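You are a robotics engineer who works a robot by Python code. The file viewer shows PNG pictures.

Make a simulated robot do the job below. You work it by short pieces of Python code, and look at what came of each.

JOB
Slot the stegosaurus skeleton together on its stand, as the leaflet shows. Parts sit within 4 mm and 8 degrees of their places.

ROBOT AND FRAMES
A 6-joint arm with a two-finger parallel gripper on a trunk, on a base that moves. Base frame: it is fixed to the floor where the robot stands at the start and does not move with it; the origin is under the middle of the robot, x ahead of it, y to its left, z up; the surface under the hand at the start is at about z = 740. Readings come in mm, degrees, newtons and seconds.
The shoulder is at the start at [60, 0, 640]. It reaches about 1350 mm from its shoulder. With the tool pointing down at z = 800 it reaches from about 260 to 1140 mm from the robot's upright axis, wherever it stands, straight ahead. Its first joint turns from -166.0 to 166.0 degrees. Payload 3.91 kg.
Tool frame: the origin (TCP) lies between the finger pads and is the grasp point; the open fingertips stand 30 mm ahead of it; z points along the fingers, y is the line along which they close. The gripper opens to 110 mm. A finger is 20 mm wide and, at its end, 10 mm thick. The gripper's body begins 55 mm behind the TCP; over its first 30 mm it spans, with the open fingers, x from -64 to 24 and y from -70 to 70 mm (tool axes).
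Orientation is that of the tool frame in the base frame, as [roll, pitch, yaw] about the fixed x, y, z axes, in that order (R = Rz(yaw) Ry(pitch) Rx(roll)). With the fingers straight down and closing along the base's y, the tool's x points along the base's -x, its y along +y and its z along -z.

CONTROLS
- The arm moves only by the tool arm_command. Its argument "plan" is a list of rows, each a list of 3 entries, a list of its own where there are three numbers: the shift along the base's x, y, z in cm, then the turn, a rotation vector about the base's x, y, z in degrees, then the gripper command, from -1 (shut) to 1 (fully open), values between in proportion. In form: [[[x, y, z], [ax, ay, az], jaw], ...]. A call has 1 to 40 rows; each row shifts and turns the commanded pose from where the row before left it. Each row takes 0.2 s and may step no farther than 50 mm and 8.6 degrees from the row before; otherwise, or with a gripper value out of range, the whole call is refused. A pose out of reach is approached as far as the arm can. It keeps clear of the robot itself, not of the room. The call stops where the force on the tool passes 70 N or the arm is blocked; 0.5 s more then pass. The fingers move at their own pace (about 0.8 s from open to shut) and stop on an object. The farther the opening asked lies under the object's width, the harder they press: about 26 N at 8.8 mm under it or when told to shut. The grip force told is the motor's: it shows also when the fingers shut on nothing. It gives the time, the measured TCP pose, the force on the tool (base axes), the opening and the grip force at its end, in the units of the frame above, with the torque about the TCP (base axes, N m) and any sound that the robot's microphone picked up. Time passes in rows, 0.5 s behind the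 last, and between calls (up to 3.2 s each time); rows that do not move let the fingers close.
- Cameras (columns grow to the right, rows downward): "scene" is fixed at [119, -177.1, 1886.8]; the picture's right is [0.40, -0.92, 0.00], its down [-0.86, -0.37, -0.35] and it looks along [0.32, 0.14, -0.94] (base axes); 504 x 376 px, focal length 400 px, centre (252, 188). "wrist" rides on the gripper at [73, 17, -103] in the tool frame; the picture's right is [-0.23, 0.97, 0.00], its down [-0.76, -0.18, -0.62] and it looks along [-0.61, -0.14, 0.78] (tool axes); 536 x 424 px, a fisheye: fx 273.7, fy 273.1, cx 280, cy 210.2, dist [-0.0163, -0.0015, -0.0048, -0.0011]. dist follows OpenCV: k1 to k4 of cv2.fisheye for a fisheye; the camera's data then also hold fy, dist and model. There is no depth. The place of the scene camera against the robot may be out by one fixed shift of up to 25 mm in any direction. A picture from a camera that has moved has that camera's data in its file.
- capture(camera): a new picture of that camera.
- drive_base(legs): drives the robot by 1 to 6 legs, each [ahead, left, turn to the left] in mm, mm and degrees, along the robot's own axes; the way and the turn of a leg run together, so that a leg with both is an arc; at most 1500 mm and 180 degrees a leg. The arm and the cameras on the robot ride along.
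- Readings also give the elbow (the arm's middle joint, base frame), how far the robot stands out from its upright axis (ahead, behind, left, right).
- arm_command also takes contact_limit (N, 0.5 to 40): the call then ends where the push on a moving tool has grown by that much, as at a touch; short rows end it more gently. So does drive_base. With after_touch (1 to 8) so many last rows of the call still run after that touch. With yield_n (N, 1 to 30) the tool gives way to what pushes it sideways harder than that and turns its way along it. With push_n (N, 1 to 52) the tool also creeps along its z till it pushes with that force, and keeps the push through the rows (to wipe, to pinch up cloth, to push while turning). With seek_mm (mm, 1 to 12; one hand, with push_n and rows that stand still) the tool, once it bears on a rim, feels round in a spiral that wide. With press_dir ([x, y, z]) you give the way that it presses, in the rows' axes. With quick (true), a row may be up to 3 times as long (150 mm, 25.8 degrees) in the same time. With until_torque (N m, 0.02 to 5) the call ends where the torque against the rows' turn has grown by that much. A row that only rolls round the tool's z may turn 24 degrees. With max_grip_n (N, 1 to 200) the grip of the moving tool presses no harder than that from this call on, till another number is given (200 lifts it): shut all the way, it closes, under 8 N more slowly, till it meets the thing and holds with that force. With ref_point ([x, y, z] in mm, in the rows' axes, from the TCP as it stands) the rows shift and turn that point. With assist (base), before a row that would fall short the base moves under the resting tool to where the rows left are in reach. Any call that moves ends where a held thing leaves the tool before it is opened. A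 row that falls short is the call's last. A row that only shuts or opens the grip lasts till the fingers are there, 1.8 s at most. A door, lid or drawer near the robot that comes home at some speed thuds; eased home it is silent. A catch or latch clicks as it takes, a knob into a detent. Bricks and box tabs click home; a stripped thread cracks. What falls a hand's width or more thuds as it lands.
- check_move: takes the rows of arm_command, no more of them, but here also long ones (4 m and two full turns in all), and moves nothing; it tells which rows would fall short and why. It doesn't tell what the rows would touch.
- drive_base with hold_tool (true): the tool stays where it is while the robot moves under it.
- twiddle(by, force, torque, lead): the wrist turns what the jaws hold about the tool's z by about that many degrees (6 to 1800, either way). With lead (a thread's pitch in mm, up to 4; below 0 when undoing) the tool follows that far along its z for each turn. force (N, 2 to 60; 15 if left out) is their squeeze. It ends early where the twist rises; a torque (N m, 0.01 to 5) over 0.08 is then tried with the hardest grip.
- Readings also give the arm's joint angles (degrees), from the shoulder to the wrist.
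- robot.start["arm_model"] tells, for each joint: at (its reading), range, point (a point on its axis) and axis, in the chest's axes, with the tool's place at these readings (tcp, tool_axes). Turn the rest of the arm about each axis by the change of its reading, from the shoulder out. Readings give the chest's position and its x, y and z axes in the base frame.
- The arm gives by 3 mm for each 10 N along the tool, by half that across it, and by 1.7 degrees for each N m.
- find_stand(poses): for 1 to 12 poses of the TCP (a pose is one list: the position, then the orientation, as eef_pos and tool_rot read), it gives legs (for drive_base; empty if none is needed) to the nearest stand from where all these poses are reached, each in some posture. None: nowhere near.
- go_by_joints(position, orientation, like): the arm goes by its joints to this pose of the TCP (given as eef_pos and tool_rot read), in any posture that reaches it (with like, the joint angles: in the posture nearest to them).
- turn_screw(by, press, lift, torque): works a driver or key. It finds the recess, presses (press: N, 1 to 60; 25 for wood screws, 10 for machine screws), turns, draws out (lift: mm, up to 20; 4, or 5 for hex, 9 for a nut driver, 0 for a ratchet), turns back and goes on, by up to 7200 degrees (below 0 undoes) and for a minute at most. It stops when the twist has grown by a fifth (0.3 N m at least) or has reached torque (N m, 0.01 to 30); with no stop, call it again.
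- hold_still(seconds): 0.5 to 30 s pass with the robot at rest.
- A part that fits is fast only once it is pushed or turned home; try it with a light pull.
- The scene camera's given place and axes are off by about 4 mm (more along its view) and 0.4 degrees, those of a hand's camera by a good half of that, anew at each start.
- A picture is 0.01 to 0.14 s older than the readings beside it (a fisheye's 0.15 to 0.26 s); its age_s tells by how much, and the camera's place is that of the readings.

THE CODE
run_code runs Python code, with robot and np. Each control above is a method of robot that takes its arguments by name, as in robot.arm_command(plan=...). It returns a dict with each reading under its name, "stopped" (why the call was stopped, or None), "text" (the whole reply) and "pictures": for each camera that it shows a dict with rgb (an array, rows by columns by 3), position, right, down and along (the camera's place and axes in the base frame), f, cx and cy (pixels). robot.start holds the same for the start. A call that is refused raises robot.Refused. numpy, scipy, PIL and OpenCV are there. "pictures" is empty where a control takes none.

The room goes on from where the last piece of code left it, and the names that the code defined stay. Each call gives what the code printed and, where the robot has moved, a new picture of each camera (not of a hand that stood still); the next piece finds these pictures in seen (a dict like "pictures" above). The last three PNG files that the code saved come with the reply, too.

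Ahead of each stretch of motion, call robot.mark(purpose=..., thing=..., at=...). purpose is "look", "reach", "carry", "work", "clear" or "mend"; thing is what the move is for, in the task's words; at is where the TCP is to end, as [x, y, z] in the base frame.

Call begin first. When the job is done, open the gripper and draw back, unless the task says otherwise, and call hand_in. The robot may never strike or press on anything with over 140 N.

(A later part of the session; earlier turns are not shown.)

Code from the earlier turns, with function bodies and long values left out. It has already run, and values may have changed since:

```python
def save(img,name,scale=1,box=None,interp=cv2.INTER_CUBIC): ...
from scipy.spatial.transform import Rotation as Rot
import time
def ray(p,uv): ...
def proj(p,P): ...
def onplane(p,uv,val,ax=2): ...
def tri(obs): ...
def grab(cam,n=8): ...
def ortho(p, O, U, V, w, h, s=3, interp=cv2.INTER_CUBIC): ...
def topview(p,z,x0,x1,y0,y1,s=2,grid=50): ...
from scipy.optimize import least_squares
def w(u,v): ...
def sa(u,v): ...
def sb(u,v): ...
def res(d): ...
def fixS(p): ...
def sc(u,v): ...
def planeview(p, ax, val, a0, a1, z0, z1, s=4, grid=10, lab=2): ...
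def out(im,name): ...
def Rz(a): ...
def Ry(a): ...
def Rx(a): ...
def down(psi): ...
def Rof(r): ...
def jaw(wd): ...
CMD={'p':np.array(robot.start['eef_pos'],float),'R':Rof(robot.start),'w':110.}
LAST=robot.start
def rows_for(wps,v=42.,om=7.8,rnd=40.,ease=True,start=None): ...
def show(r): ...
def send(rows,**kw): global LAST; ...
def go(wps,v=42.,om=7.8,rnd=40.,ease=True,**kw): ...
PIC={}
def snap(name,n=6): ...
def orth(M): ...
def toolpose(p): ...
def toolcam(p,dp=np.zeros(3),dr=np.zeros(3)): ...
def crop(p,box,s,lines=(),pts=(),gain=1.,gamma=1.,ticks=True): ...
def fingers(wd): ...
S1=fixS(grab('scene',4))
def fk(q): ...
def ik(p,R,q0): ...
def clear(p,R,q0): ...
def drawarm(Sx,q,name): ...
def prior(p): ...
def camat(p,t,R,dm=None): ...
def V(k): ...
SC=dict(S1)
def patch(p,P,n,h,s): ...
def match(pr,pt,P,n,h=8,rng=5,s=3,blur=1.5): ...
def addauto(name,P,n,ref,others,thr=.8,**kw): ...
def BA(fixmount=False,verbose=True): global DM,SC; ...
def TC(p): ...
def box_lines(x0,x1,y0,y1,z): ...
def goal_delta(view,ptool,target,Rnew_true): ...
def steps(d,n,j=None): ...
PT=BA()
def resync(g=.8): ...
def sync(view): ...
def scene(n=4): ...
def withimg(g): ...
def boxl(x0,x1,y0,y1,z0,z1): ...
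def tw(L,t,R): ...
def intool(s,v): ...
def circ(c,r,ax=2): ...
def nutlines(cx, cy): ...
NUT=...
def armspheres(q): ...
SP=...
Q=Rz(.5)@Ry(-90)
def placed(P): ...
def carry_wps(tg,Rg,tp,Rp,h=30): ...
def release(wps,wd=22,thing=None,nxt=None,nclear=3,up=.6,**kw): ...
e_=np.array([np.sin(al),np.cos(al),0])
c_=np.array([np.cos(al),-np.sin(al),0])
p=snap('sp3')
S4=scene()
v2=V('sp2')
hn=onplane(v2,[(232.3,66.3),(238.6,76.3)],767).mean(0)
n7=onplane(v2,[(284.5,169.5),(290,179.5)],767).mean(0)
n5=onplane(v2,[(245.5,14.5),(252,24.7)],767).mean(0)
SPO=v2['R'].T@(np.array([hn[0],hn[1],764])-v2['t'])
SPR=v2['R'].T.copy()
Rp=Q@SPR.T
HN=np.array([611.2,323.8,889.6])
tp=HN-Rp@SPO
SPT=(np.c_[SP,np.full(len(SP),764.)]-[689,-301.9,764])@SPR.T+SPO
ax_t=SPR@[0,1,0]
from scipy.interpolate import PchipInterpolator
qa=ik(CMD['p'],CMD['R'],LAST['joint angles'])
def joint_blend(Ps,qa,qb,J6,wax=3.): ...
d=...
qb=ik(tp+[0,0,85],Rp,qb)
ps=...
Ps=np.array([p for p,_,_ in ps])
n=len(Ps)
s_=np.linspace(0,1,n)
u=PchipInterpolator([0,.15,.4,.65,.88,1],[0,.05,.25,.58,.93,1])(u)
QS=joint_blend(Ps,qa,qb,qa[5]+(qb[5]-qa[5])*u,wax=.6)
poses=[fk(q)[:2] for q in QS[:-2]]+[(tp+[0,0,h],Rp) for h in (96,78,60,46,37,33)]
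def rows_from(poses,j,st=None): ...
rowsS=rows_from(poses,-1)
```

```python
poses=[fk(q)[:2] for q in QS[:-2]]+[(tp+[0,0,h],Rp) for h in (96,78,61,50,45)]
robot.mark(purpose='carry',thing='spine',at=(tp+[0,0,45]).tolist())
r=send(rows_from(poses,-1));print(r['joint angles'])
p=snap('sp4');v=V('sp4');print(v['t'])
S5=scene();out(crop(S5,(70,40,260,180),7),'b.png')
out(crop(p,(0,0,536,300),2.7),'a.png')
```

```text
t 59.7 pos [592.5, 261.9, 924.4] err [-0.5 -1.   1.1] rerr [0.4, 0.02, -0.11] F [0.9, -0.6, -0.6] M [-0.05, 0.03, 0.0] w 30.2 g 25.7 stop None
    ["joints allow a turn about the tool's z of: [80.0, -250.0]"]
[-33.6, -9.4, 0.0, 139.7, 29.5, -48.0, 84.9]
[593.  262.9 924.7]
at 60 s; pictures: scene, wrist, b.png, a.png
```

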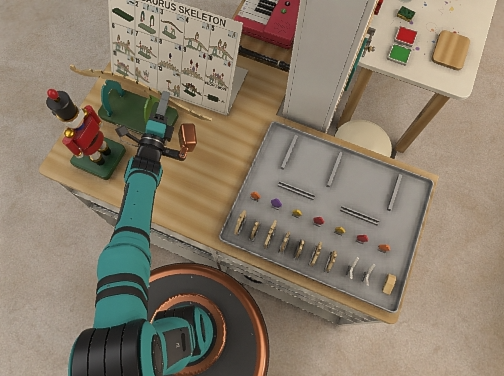

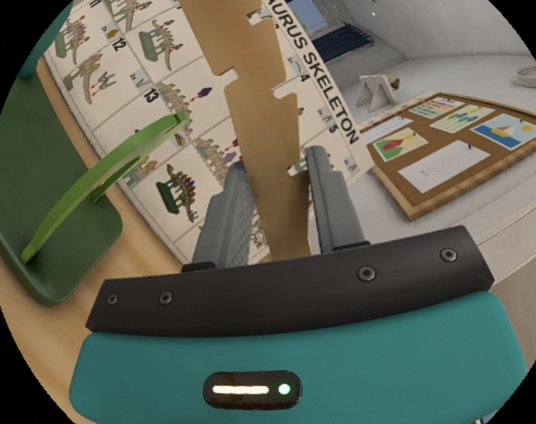

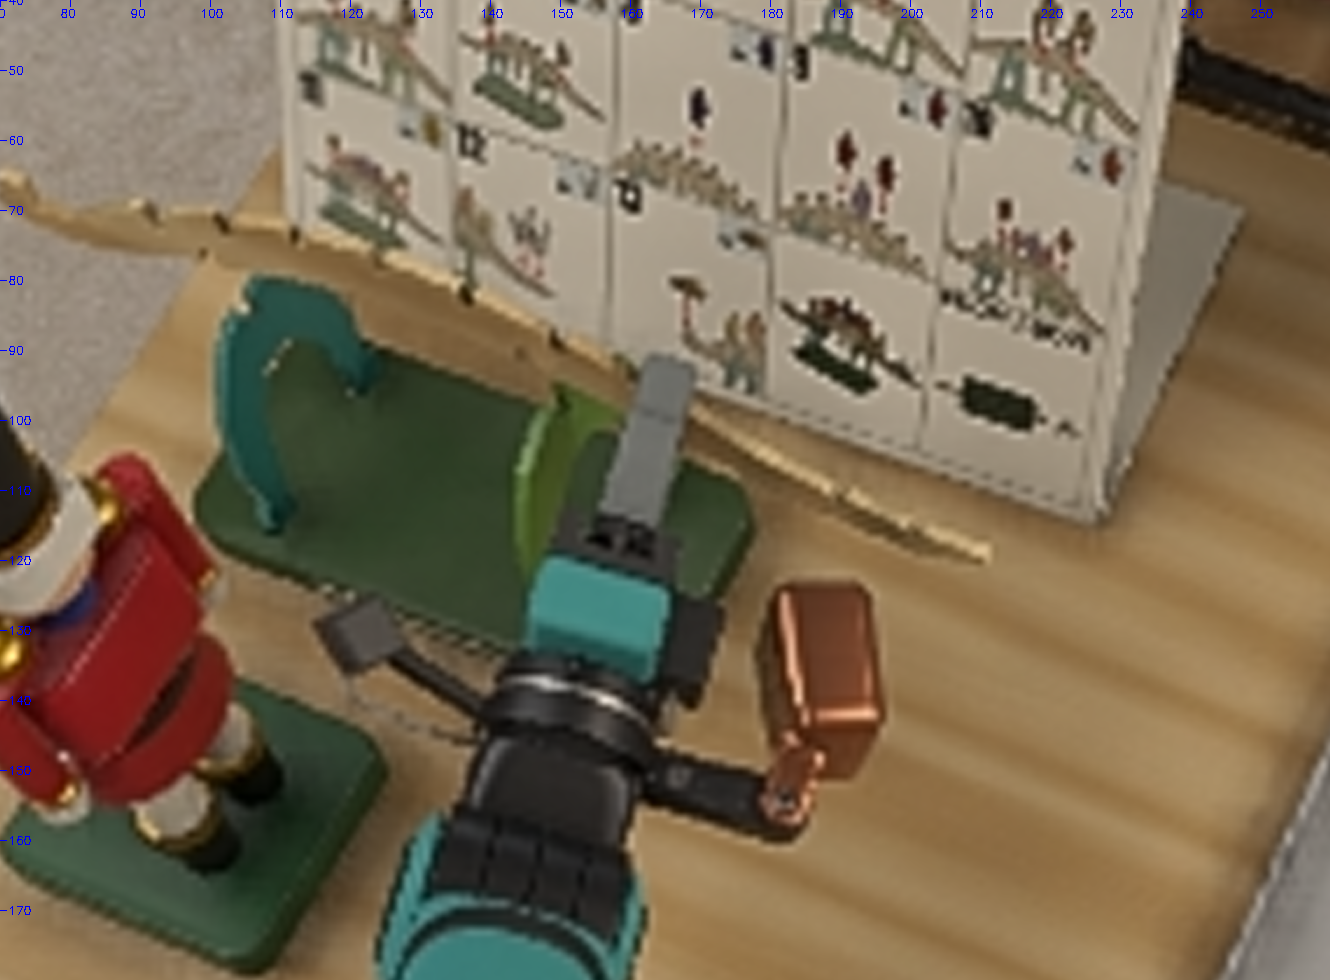

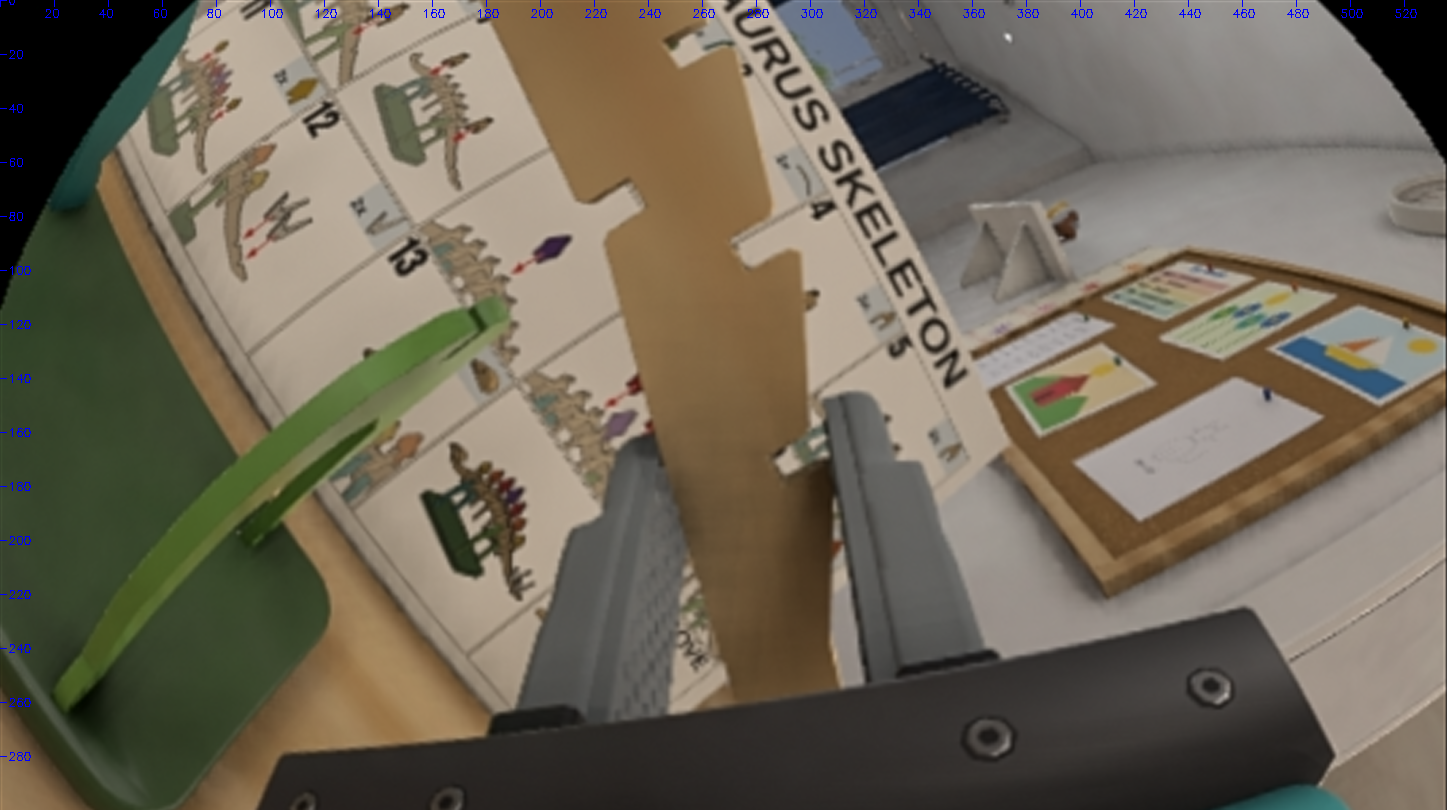

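```python
v=V('sp4')
print('hind notch',v['t']+v['R']@SPO,'front notch',v['t']+v['R']@(SPO+SPR@[-19,152.5,0]),'normal',np.round(v['R']@SPR@[0,0,1],4).tolist(),'axis',np.round(v['R']@ax_t,4).tolist())
out(planeview(v,0,608,290,360,880,965,11,5),'a.png')
def spl(v,dz): return (np.c_[SP,np.full(len(SP),764.+dz)]-[689,-301.9,764])@SPR.T@v['R'].T+v['t']+v['R']@SPO
TL=np.array([(-48.5,768),(-48.5,778),(-44,795),(-46.5,811),(-41,845),(-25,872),(-13,881.5),(-5,881.5),(-3.2,879.8),(-3.2,870.5),(3.2,870.5),(3.2,879.8),(5,881.5),(13,881.5),(25,872),(41,845),(46.5,811),(44,795),(48.5,778),(48.5,768)])
def legl(T,cx,cy,dy): return np.c_[cx+T[:,0],cy+dy+T[:,0]*.01,T[:,1]]
L=[spl(v,3),(spl(v,-3),(0,0,255)),(legl(TL,610.2,475.6,-3),(255,255,0)),(legl(TL,610.2,475.6,3),(255,128,0))]
out(crop(S5,(65,55,170,125),13,L),'b.png')
out(crop(v,(10,95,210,275),6,[box_lines(565-9,565+9,323-3.2,323+3.2,768),box_lines(656.6-9,656.6+9,324.5-3.2,324.5+3.2,768),box_lines(611.2-5,611.2+5,323.8-3,323.8+3,900.5)],gamma=.8),'c.png')
```

```text
hind notch [611.4 323.7 936.4] front notch [610.5 476.3 918.4] normal [-1.0, -0.0058, 0.0002] axis [-0.0058, 1.0, 0.007]
at 60 s; pictures: a.png, b.png, c.png
```

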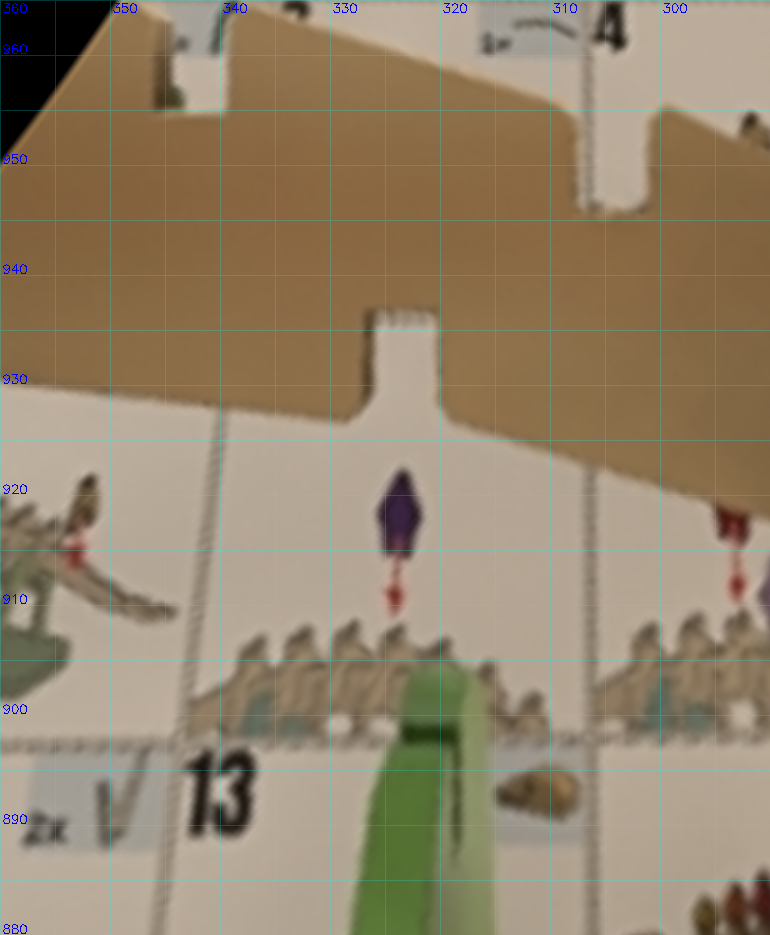

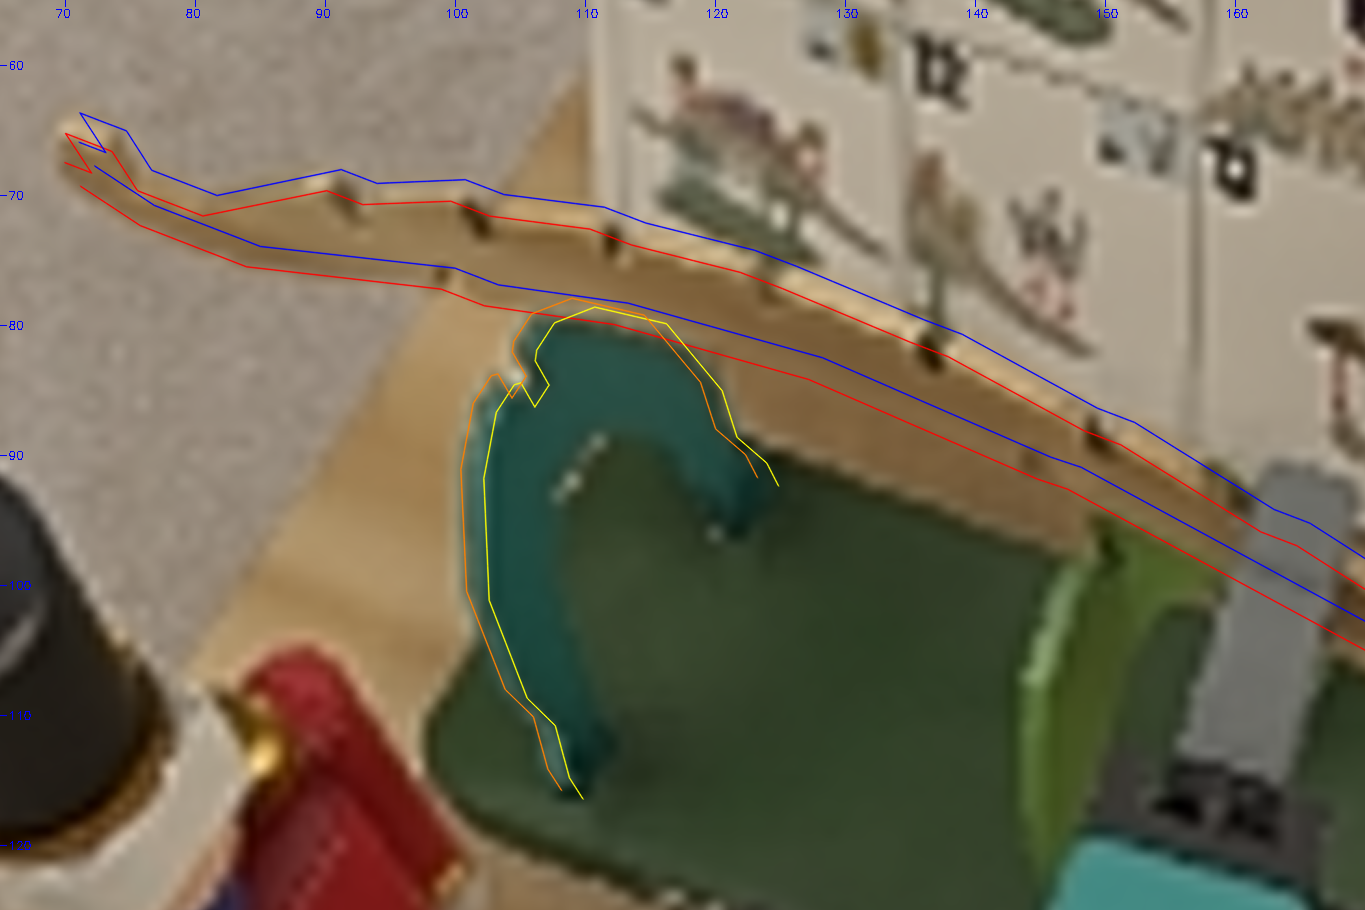

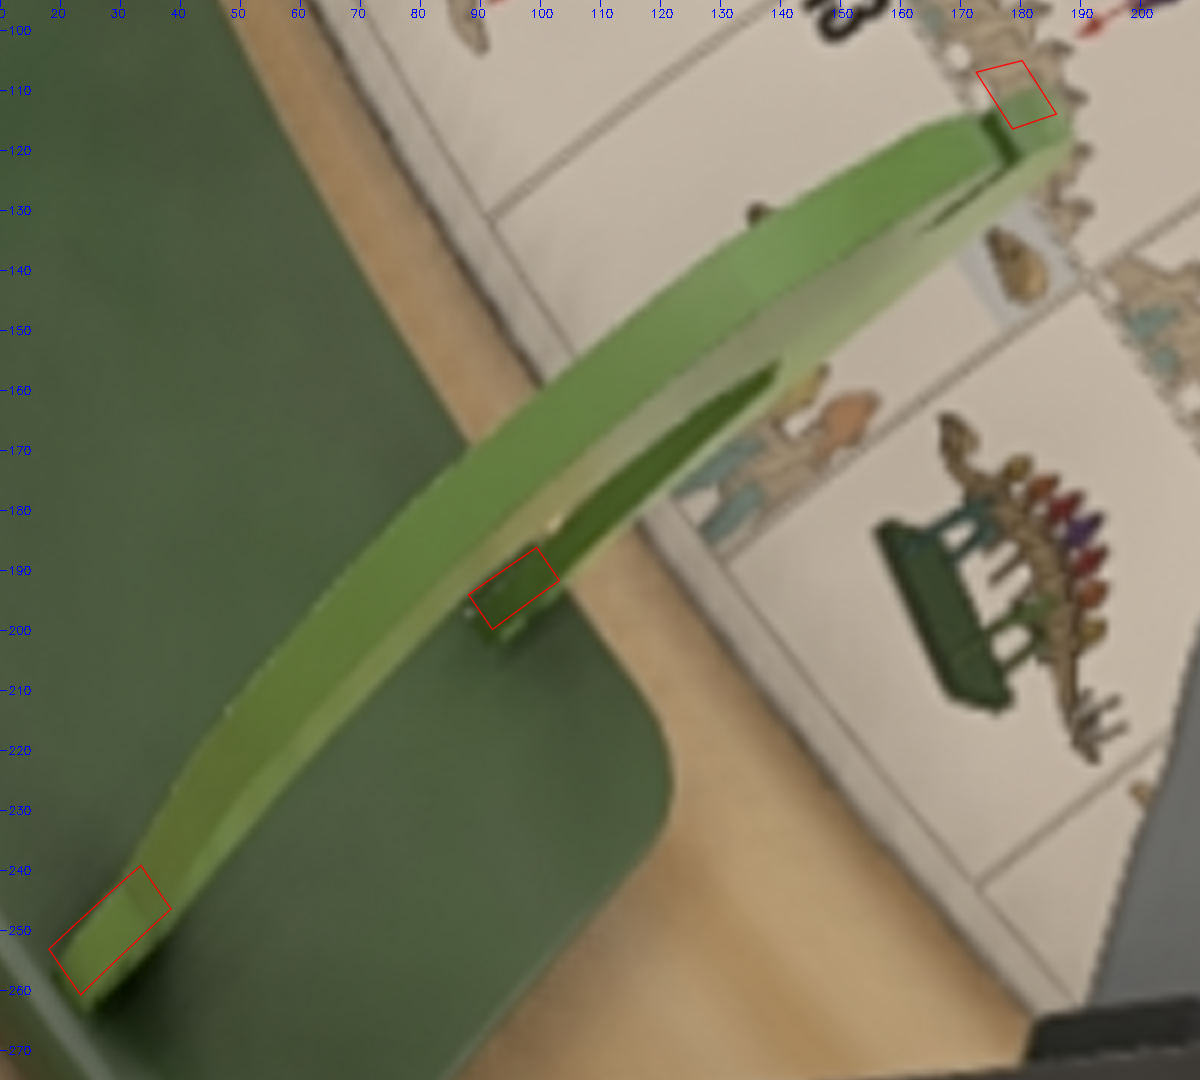

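```python
LB0=onplane(V('green1'),[(472.5,152.5)],746)[0];LB1=onplane(V('green1'),[(165.5,213.5)],746)[0];print(LB0,LB1)
LU=(LB1-LB0)/np.linalg.norm(LB1-LB0);P4=PT['4'];LV=(P4-LB0)-LU*((P4-LB0)@LU);LV/=np.linalg.norm(LV);LN=np.cross(LU,LV);print(LV*100)
O=LB0-10*LU+310*LV
ims=[ortho(V(k),O,LU,-LV,450,320,1.6) for k in['green1','teal3','sp4','start']]
out(np.concatenate([np.concatenate(ims[:2],1),np.concatenate(ims[2:],1)]),'a.png')
```

```text
[712.1 560.7 746. ] [722.3 138.6 746. ]
[49.1  1.2 87.1]
at 60 s; pictures: a.png
```

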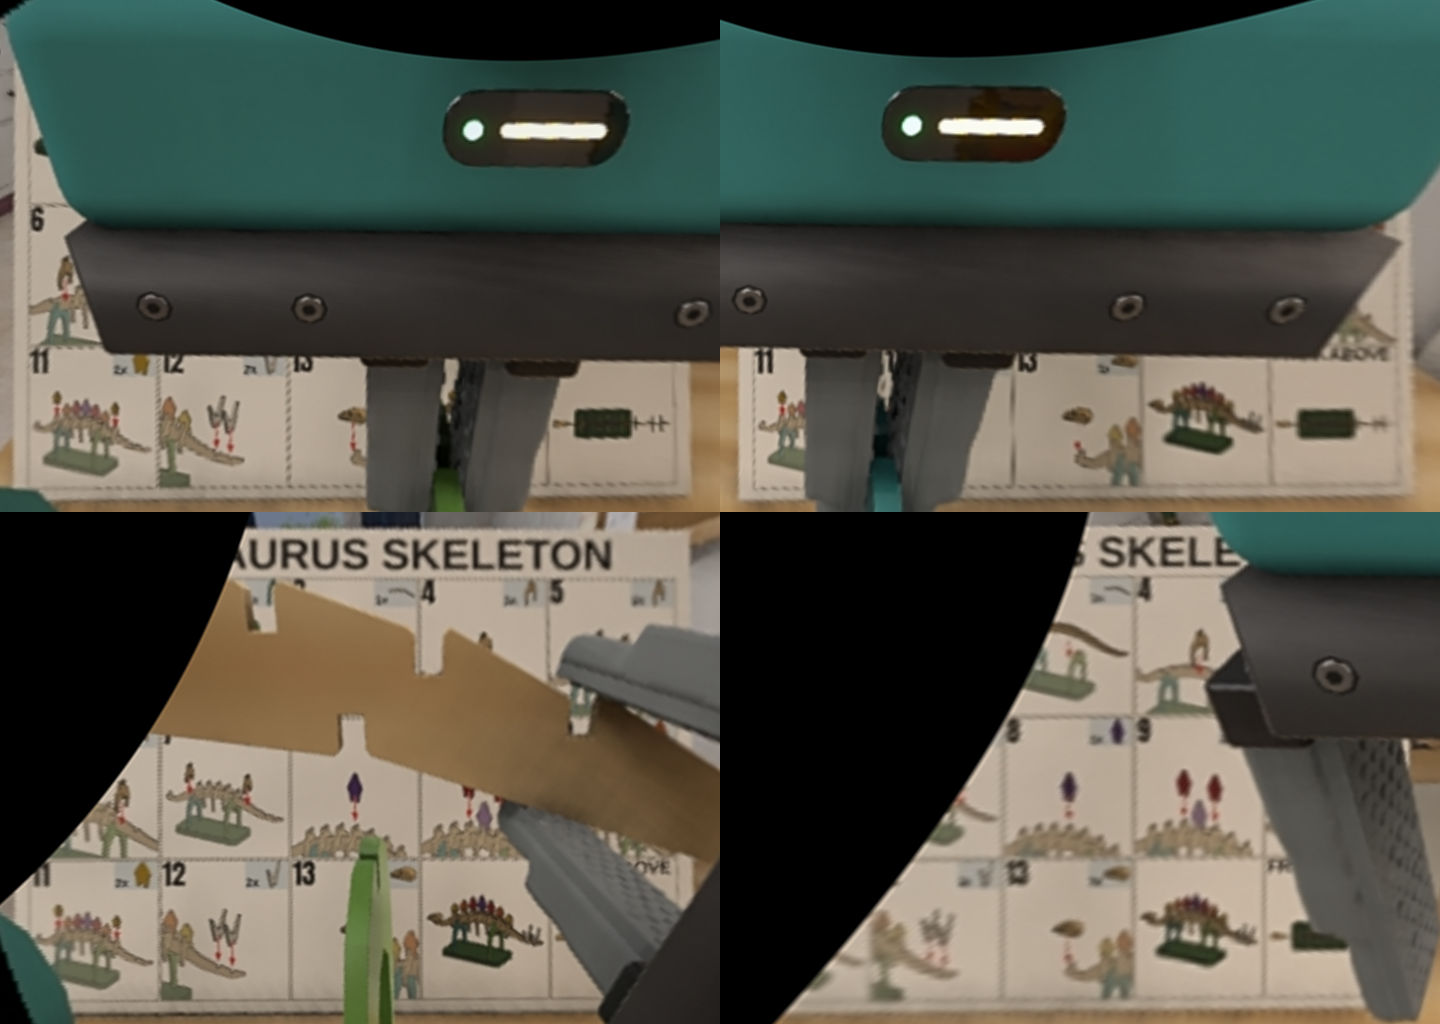

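```python
SC['f32']=S5['f32'];SC['rgb']=S5['rgb'];S1['f32']=S5['f32'];S1['rgb']=S5['rgb']
def LP(u,v): return O+LU*u/1.6-LV*v/1.6
vs=['teal3','teal4','teal7','green1','green4','sp4','start']
LM=[((80,415),'green1'),((95,460),'green1'),((228,420),'green1'),((228,455),'green1'),((178,415),'green1'),((160,485),'green1'),((290,485),'green1'),((605,422),'green1'),((675,485),'green1'),((40,485),'green1'),
    ((475,400),'teal3'),((480,438),'teal3'),((355,418),'teal3'),((395,445),'teal3'),((420,485),'teal3'),((550,485),'teal3'),((305,365),'sp4'),((405,362),'sp4'),((355,275),'sp4'),((320,335),'sp4'),((450,335),'sp4'),((400,42),'sp4'),((440,42),'sp4'),((500,42),'sp4'),((410,80),'sp4'),((215,295),'sp4'),((150,362),'sp4')]
for i,((u,v_),ref) in enumerate(LM):
    print(i,addauto('L%d'%i,LP(u,v_),LN,ref,[k for k in vs if k!=ref]+['S'],thr=.86,h=14,rng=7,s=2,blur=1.6))
for i,(P,ref) in enumerate([((556,507,768),'teal4'),((668,507,768),'teal4'),((666,292,768),'teal4'),((562,292,768),'teal4')]):
    print(i,addauto('sc%d'%i,P,[0,0,1],ref,[k for k in vs if k not in(ref,'start')],thr=.93,h=13))
for i,(x,y) in enumerate([(709,-283),(699,-321.5),(685,-360),(689,-302)]):
    print(i,addauto('sq%d'%i,(x,y,767),[0,0,1],'sp0',['sp1','green0']+(['teal0'] if i!=2 else []),h=9,thr=.9))
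t0=time.time();PT=BA();print(time.time()-t0)
Lp=np.array([v_ for k,v_ in PT.items() if k[0]=='L']);print(((Lp-LB0)@LN).round(1))
print(PT['NL'],PT['NR'],PT['FR'])
```

```text
0 ['green1', 'teal4', 'green4', 'sp4', 'S']
1 ['green1', 'teal4', 'teal7', 'green4', 'sp4']
2 ['green1', 'green4', 'sp4', 'start', 'S']
3 ['green1', 'green4', 'sp4', 'start', 'S']
4 ['green1', 'green4', 'sp4', 'start', 'S']
5 ['green1', 'green4', 'sp4', 'start']
6 ['green1', 'teal3', 'green4', 'sp4', 'start']
7 ['green1', 'teal3', 'teal4', 'teal7', 'green4', 'S']
8 ['green1', 'teal3', 'teal4', 'teal7', 'green4']
9 ['green1']
10 ['teal3', 'sp4', 'start', 'S']
11 ['teal3', 'teal4', 'teal7', 'sp4', 'start', 'S']
12 ['teal3', 'teal4', 'start', 'S']
13 ['teal3', 'teal4', 'teal7', 'start', 'S']
14 ['teal3', 'teal4', 'teal7', 'sp4', 'start', 'S']
15 ['teal3', 'teal4', 'teal7', 'green4', 'sp4', 'start', 'S']
16 ['sp4', 'start', 'S']
17 ['sp4', 'start', 'S']
18 ['sp4', 'start', 'S']
19 ['sp4', 'start', 'S']
20 ['sp4', 'start', 'S']
21 ['sp4', 'start', 'S']
22 ['sp4', 'start', 'S']
23 ['sp4', 'S']
24 ['sp4', 'start', 'S']
25 ['sp4', 'S']
26 ['sp4', 'S']
0 ['teal4', 'teal3', 'teal7']
1 ['teal4', 'teal7']
2 ['teal4', 'teal3', 'teal7', 'sp4']
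3 ['teal4', 'teal3', 'teal7']
0 ['sp0', 'sp1', 'teal0']
1 ['sp0', 'sp1', 'green0', 'teal0']
2 ['sp0', 'sp1', 'green0']
3 ['sp0', 'sp1', 'green0', 'teal0']
mount [-0.72, 0.51, 1.27, -0.12, -0.12, -0.18] scene [19.1, -18.45, -5.03, -0.34, -0.02, -0.17]
green0 [-2.41, 2.32, -0.85] [0.05, 0.11, 0.06] rms 0.06 3
green1 [1.21, -0.38, -2.03] [0.1, 0.12, -0.2] rms 0.05 9
green4 [-0.58, 0.52, -0.79] [-0.02, -0.06, 0.03] rms 0.25 10
sp0 [-0.58, -0.08, -0.47] [-0.29, -0.21, 0.39] rms 0.12 4
sp1 [-0.54, -0.2, 0.2] [0.46, 0.2, 0.03] rms 0.08 4
sp4 [0.11, 0.56, 1.57] [0.49, 0.01, -0.11] rms 0.07 23
start [0.89, 0.59, -0.05] [0.02, -0.04, 0.01] rms 0.12 30
teal0 [-0.78, 0.96, -0.36] [0.07, 0.25, -0.01] rms 0.1 14
teal1 [-0.32, 1.23, 0.97] [0.0, 0.15, -0.09] rms 0.08 11
teal3 [-1.59, 0.34, 1.11] [0.16, -0.01, -0.07] rms 0.11 15
teal4 [-1.22, -0.56, 2.81] [0.01, 0.13, -0.28] rms 0.12 15
teal5 [0.67, 0.02, 0.4] [-0.02, 0.13, -0.24] rms 0.06 2
teal7 [-0.12, -0.73, -0.23] [-0.1, 0.05, -0.16] rms 0.39 11
8.674891233444214
[ 4.2  4.   3.3  3.6  3.7  4.1  3.5 -0.2  3.6  1.7  1.7  2.7  2.4  2.6  1.9  2.6  1.9  1.8  2.4  1.5 -0.2 -0.5 -0.6  0.2  2.9  3.4]
[570.3 474.5 765.9] [565.6 322.6 766.4] [657.  324.2 766.2]
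at 60 s; pictures: none, as the robot has not moved
```

```python
print([PT['sq%d'%i] for i in range(4)],[PT['sp%d'%i] for i in range(3)])
v=V('sp4');print(v['t'])
out(crop(v,(160,100,195,140),24,gamma=.8),'a.png')
# spine pose in the hand by PnP on its notch corners
a=crop(v,(205,55,250,100),14,gamma=.8);b=crop(v,(262,70,307,115),14,gamma=.8)
out(np.concatenate([a,b],1),'b.png')
for x in (606,611,616): print(x,onplane(v,[(173.3,114.5),(178,122.3),(175.8,113.5),(180,120.7)],x,0).round(1).tolist())
print('feet',onplane(v,[(19,257),(23.7,263.5),(88.5,197.5),(93,202.5)],766.2).round(1).tolist())
```

```text
[array([ 708.5, -284. ,  765.6]), array([ 698.5, -322.6,  765.3]), array([ 684.3, -361.1,  765.5]), array([ 688.4, -302.9,  765.2])] [array([ 675.6, -129.8,  767.2]), array([ 691.8, -167.5,  767.2]), array([ 702.6, -206. ,  766. ])]
[593.1 263.5 924.9]
606 [[606.0, 324.0, 899.3], [606.0, 319.2, 899.2], [606.0, 323.6, 900.8], [606.0, 319.2, 900.6]]
611 [[611.0, 324.8, 897.1], [611.0, 319.8, 896.9], [611.0, 324.4, 898.6], [611.0, 319.8, 898.3]]
616 [[616.0, 325.5, 894.8], [616.0, 320.4, 894.6], [616.0, 325.1, 896.4], [616.0, 320.4, 896.1]]
feet [[556.9, 324.9, 766.2], [557.0, 319.3, 766.2], [648.8, 326.2, 766.2], [649.8, 320.1, 766.2]]
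at 60 s; pictures: a.png, b.png
```

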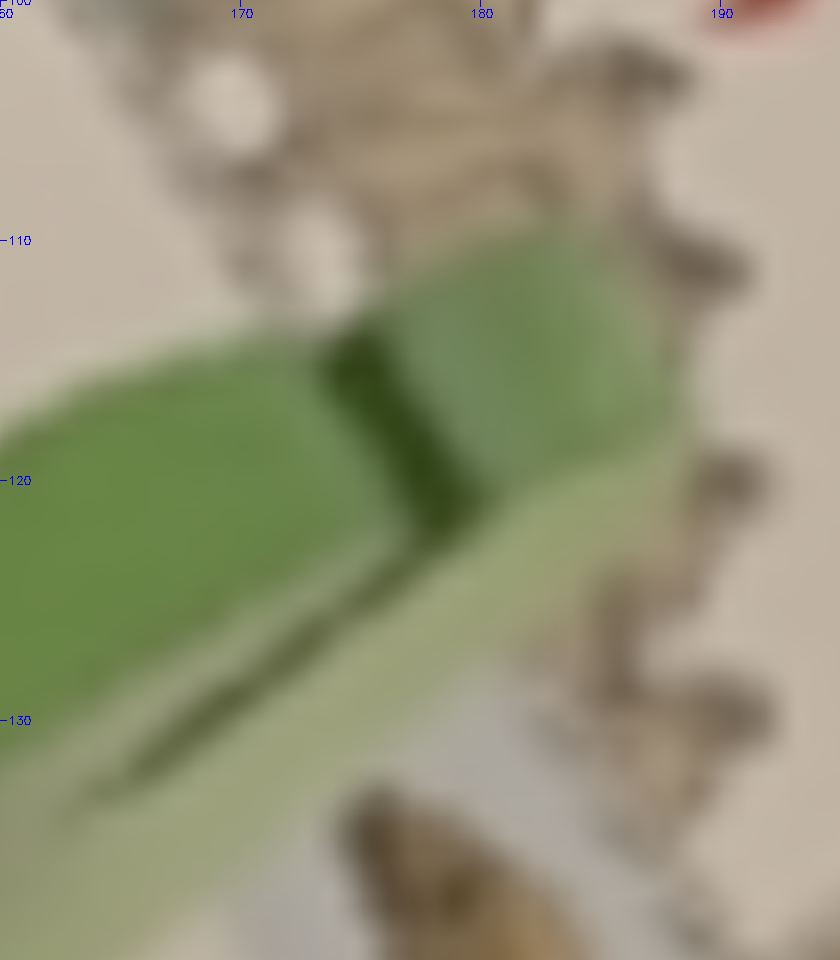

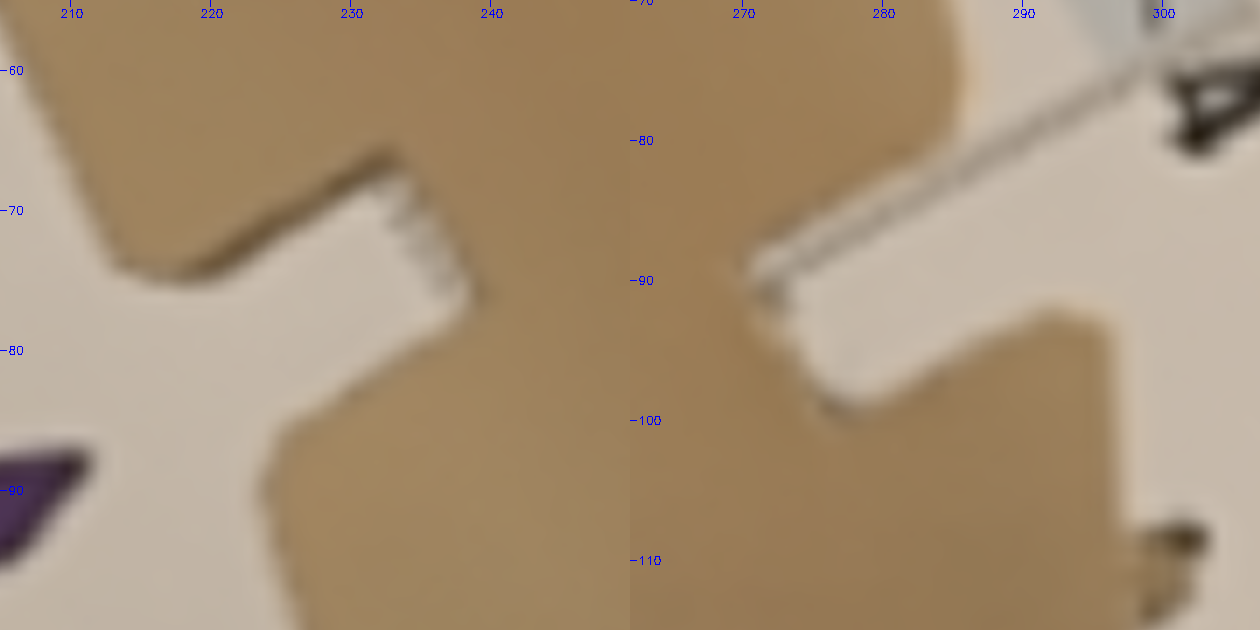

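```python
sync('sp4')
robot.mark(purpose='carry',thing='spine',at=[593,262,877])
r=go([(CMD['p']+[0,-1.5,-15],None,None),(CMD['p']+[0,-1.5,-33],None,None)],v=6,contact_limit=4)
p=snap('sp5');v=V('sp5');print(v['t'])
S6=scene()
out(planeview(v,0,608.3,295,355,870,930,13,5),'a.png')
L=[spl(v,3),(spl(v,-3),(0,0,255)),(legl(TL-[0,1.5],610.6,475,-3),(255,255,0))]
out(np.concatenate([crop(S6,(70,60,135,100),20,L),crop(S6,(70,60,135,100),20)]),'b.png')
```

```text
t 61.9 pos [592.6, 262.6, 891.7] err [-0.5  0.6 -0.2] rerr [-0.07, -0.08, -0.03] F [0.2, -0.1, -0.4] M [-0.04, 0.03, 0.01] w 30.2 g 25.8 stop None
    ["joints allow a turn about the tool's z of: [80.0, -260.0]"]
[592.4 262.7 892. ]
at 62 s; pictures: scene, wrist, a.png, b.png
```

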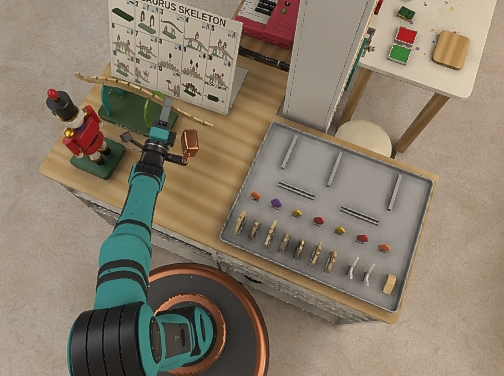

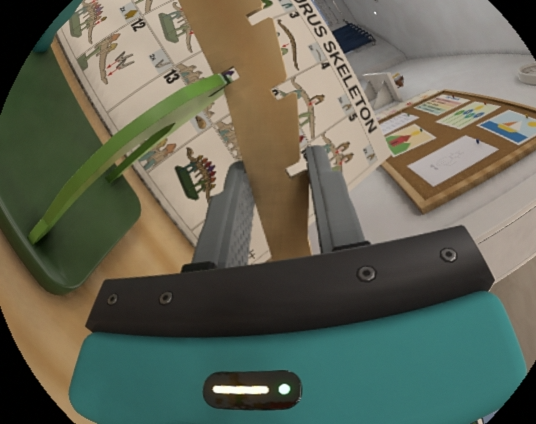

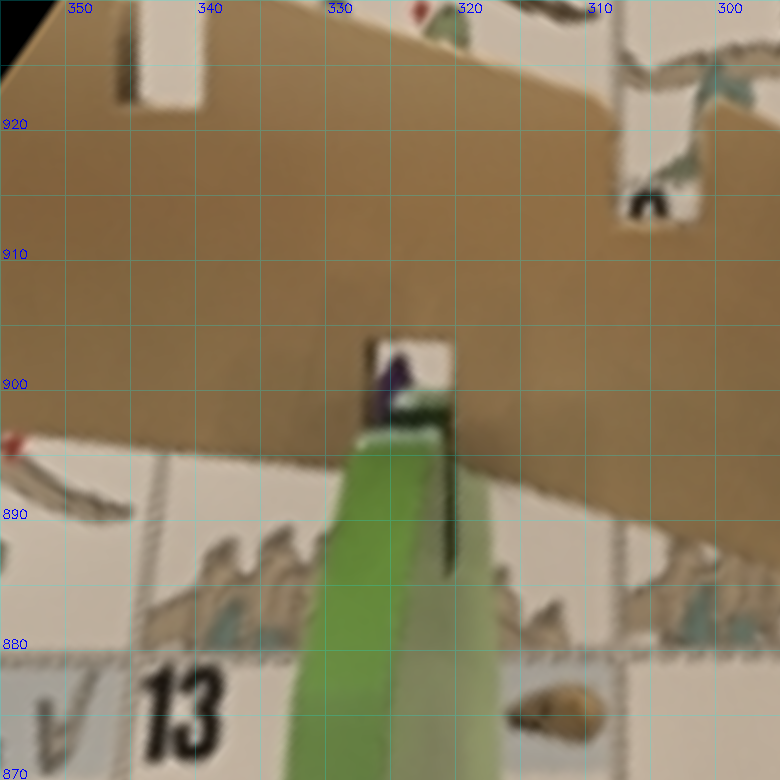

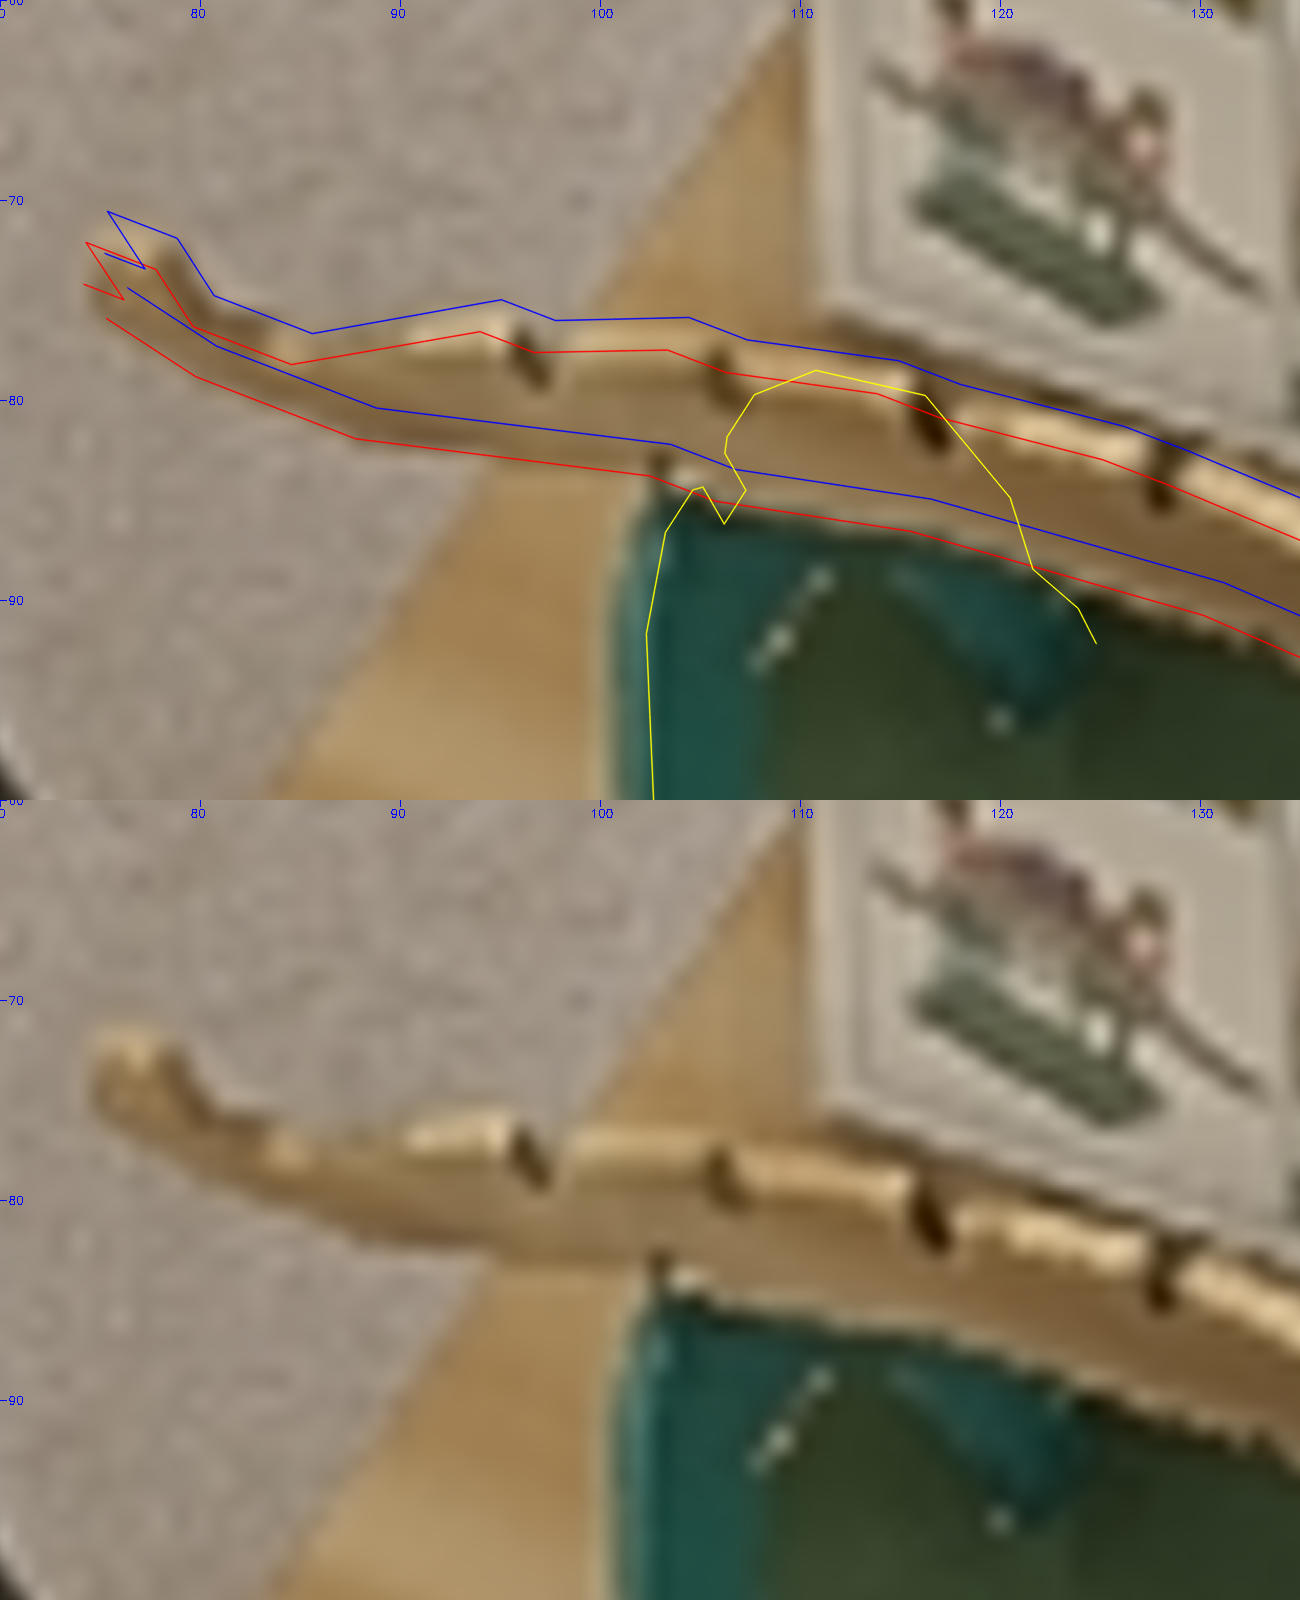

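```python
r=send(steps([0,.2,-21],11),contact_limit=6)
p=snap('sp6');v=V('sp6');print(v['t'])
S7=scene()
out(planeview(v,0,608.3,295,355,860,920,13,5),'a.png')
L=[spl(v,3),(spl(v,-3),(0,0,255))]
out(np.concatenate([crop(S7,(70,60,135,100),20,L),crop(S7,(70,60,135,100),20)]),'b.png')
out(np.concatenate([crop(PIC['sp4'],(170,0,370,280),3.5,gamma=.8),crop(p,(170,0,370,280),3.5,gamma=.8)],1),'c.png')
```

```text
t 65.0 pos [592.5, 261.7, 872.5] err [0. 0. 0.] rerr [0.66, -0.1, -0.09] F [-0.3, 0.1, 1.4] M [0.05, -0.01, 0.02] w 30.3 g 26.3 stop stopped in row 11: the force on the tool changed by as much as was asked; the commanded pose now lies on the row's line, as far along as the tool got
    ["joints allow a turn about the tool's z of: [80.0, -260.0]", "stopped in row 11: the force on the tool changed by as much as was asked; the commanded pose now lies on the row's line, as far along as the tool got"]
[592.9 260.9 872.9]
at 65 s; pictures: scene, wrist, a.png, b.png, c.png
```

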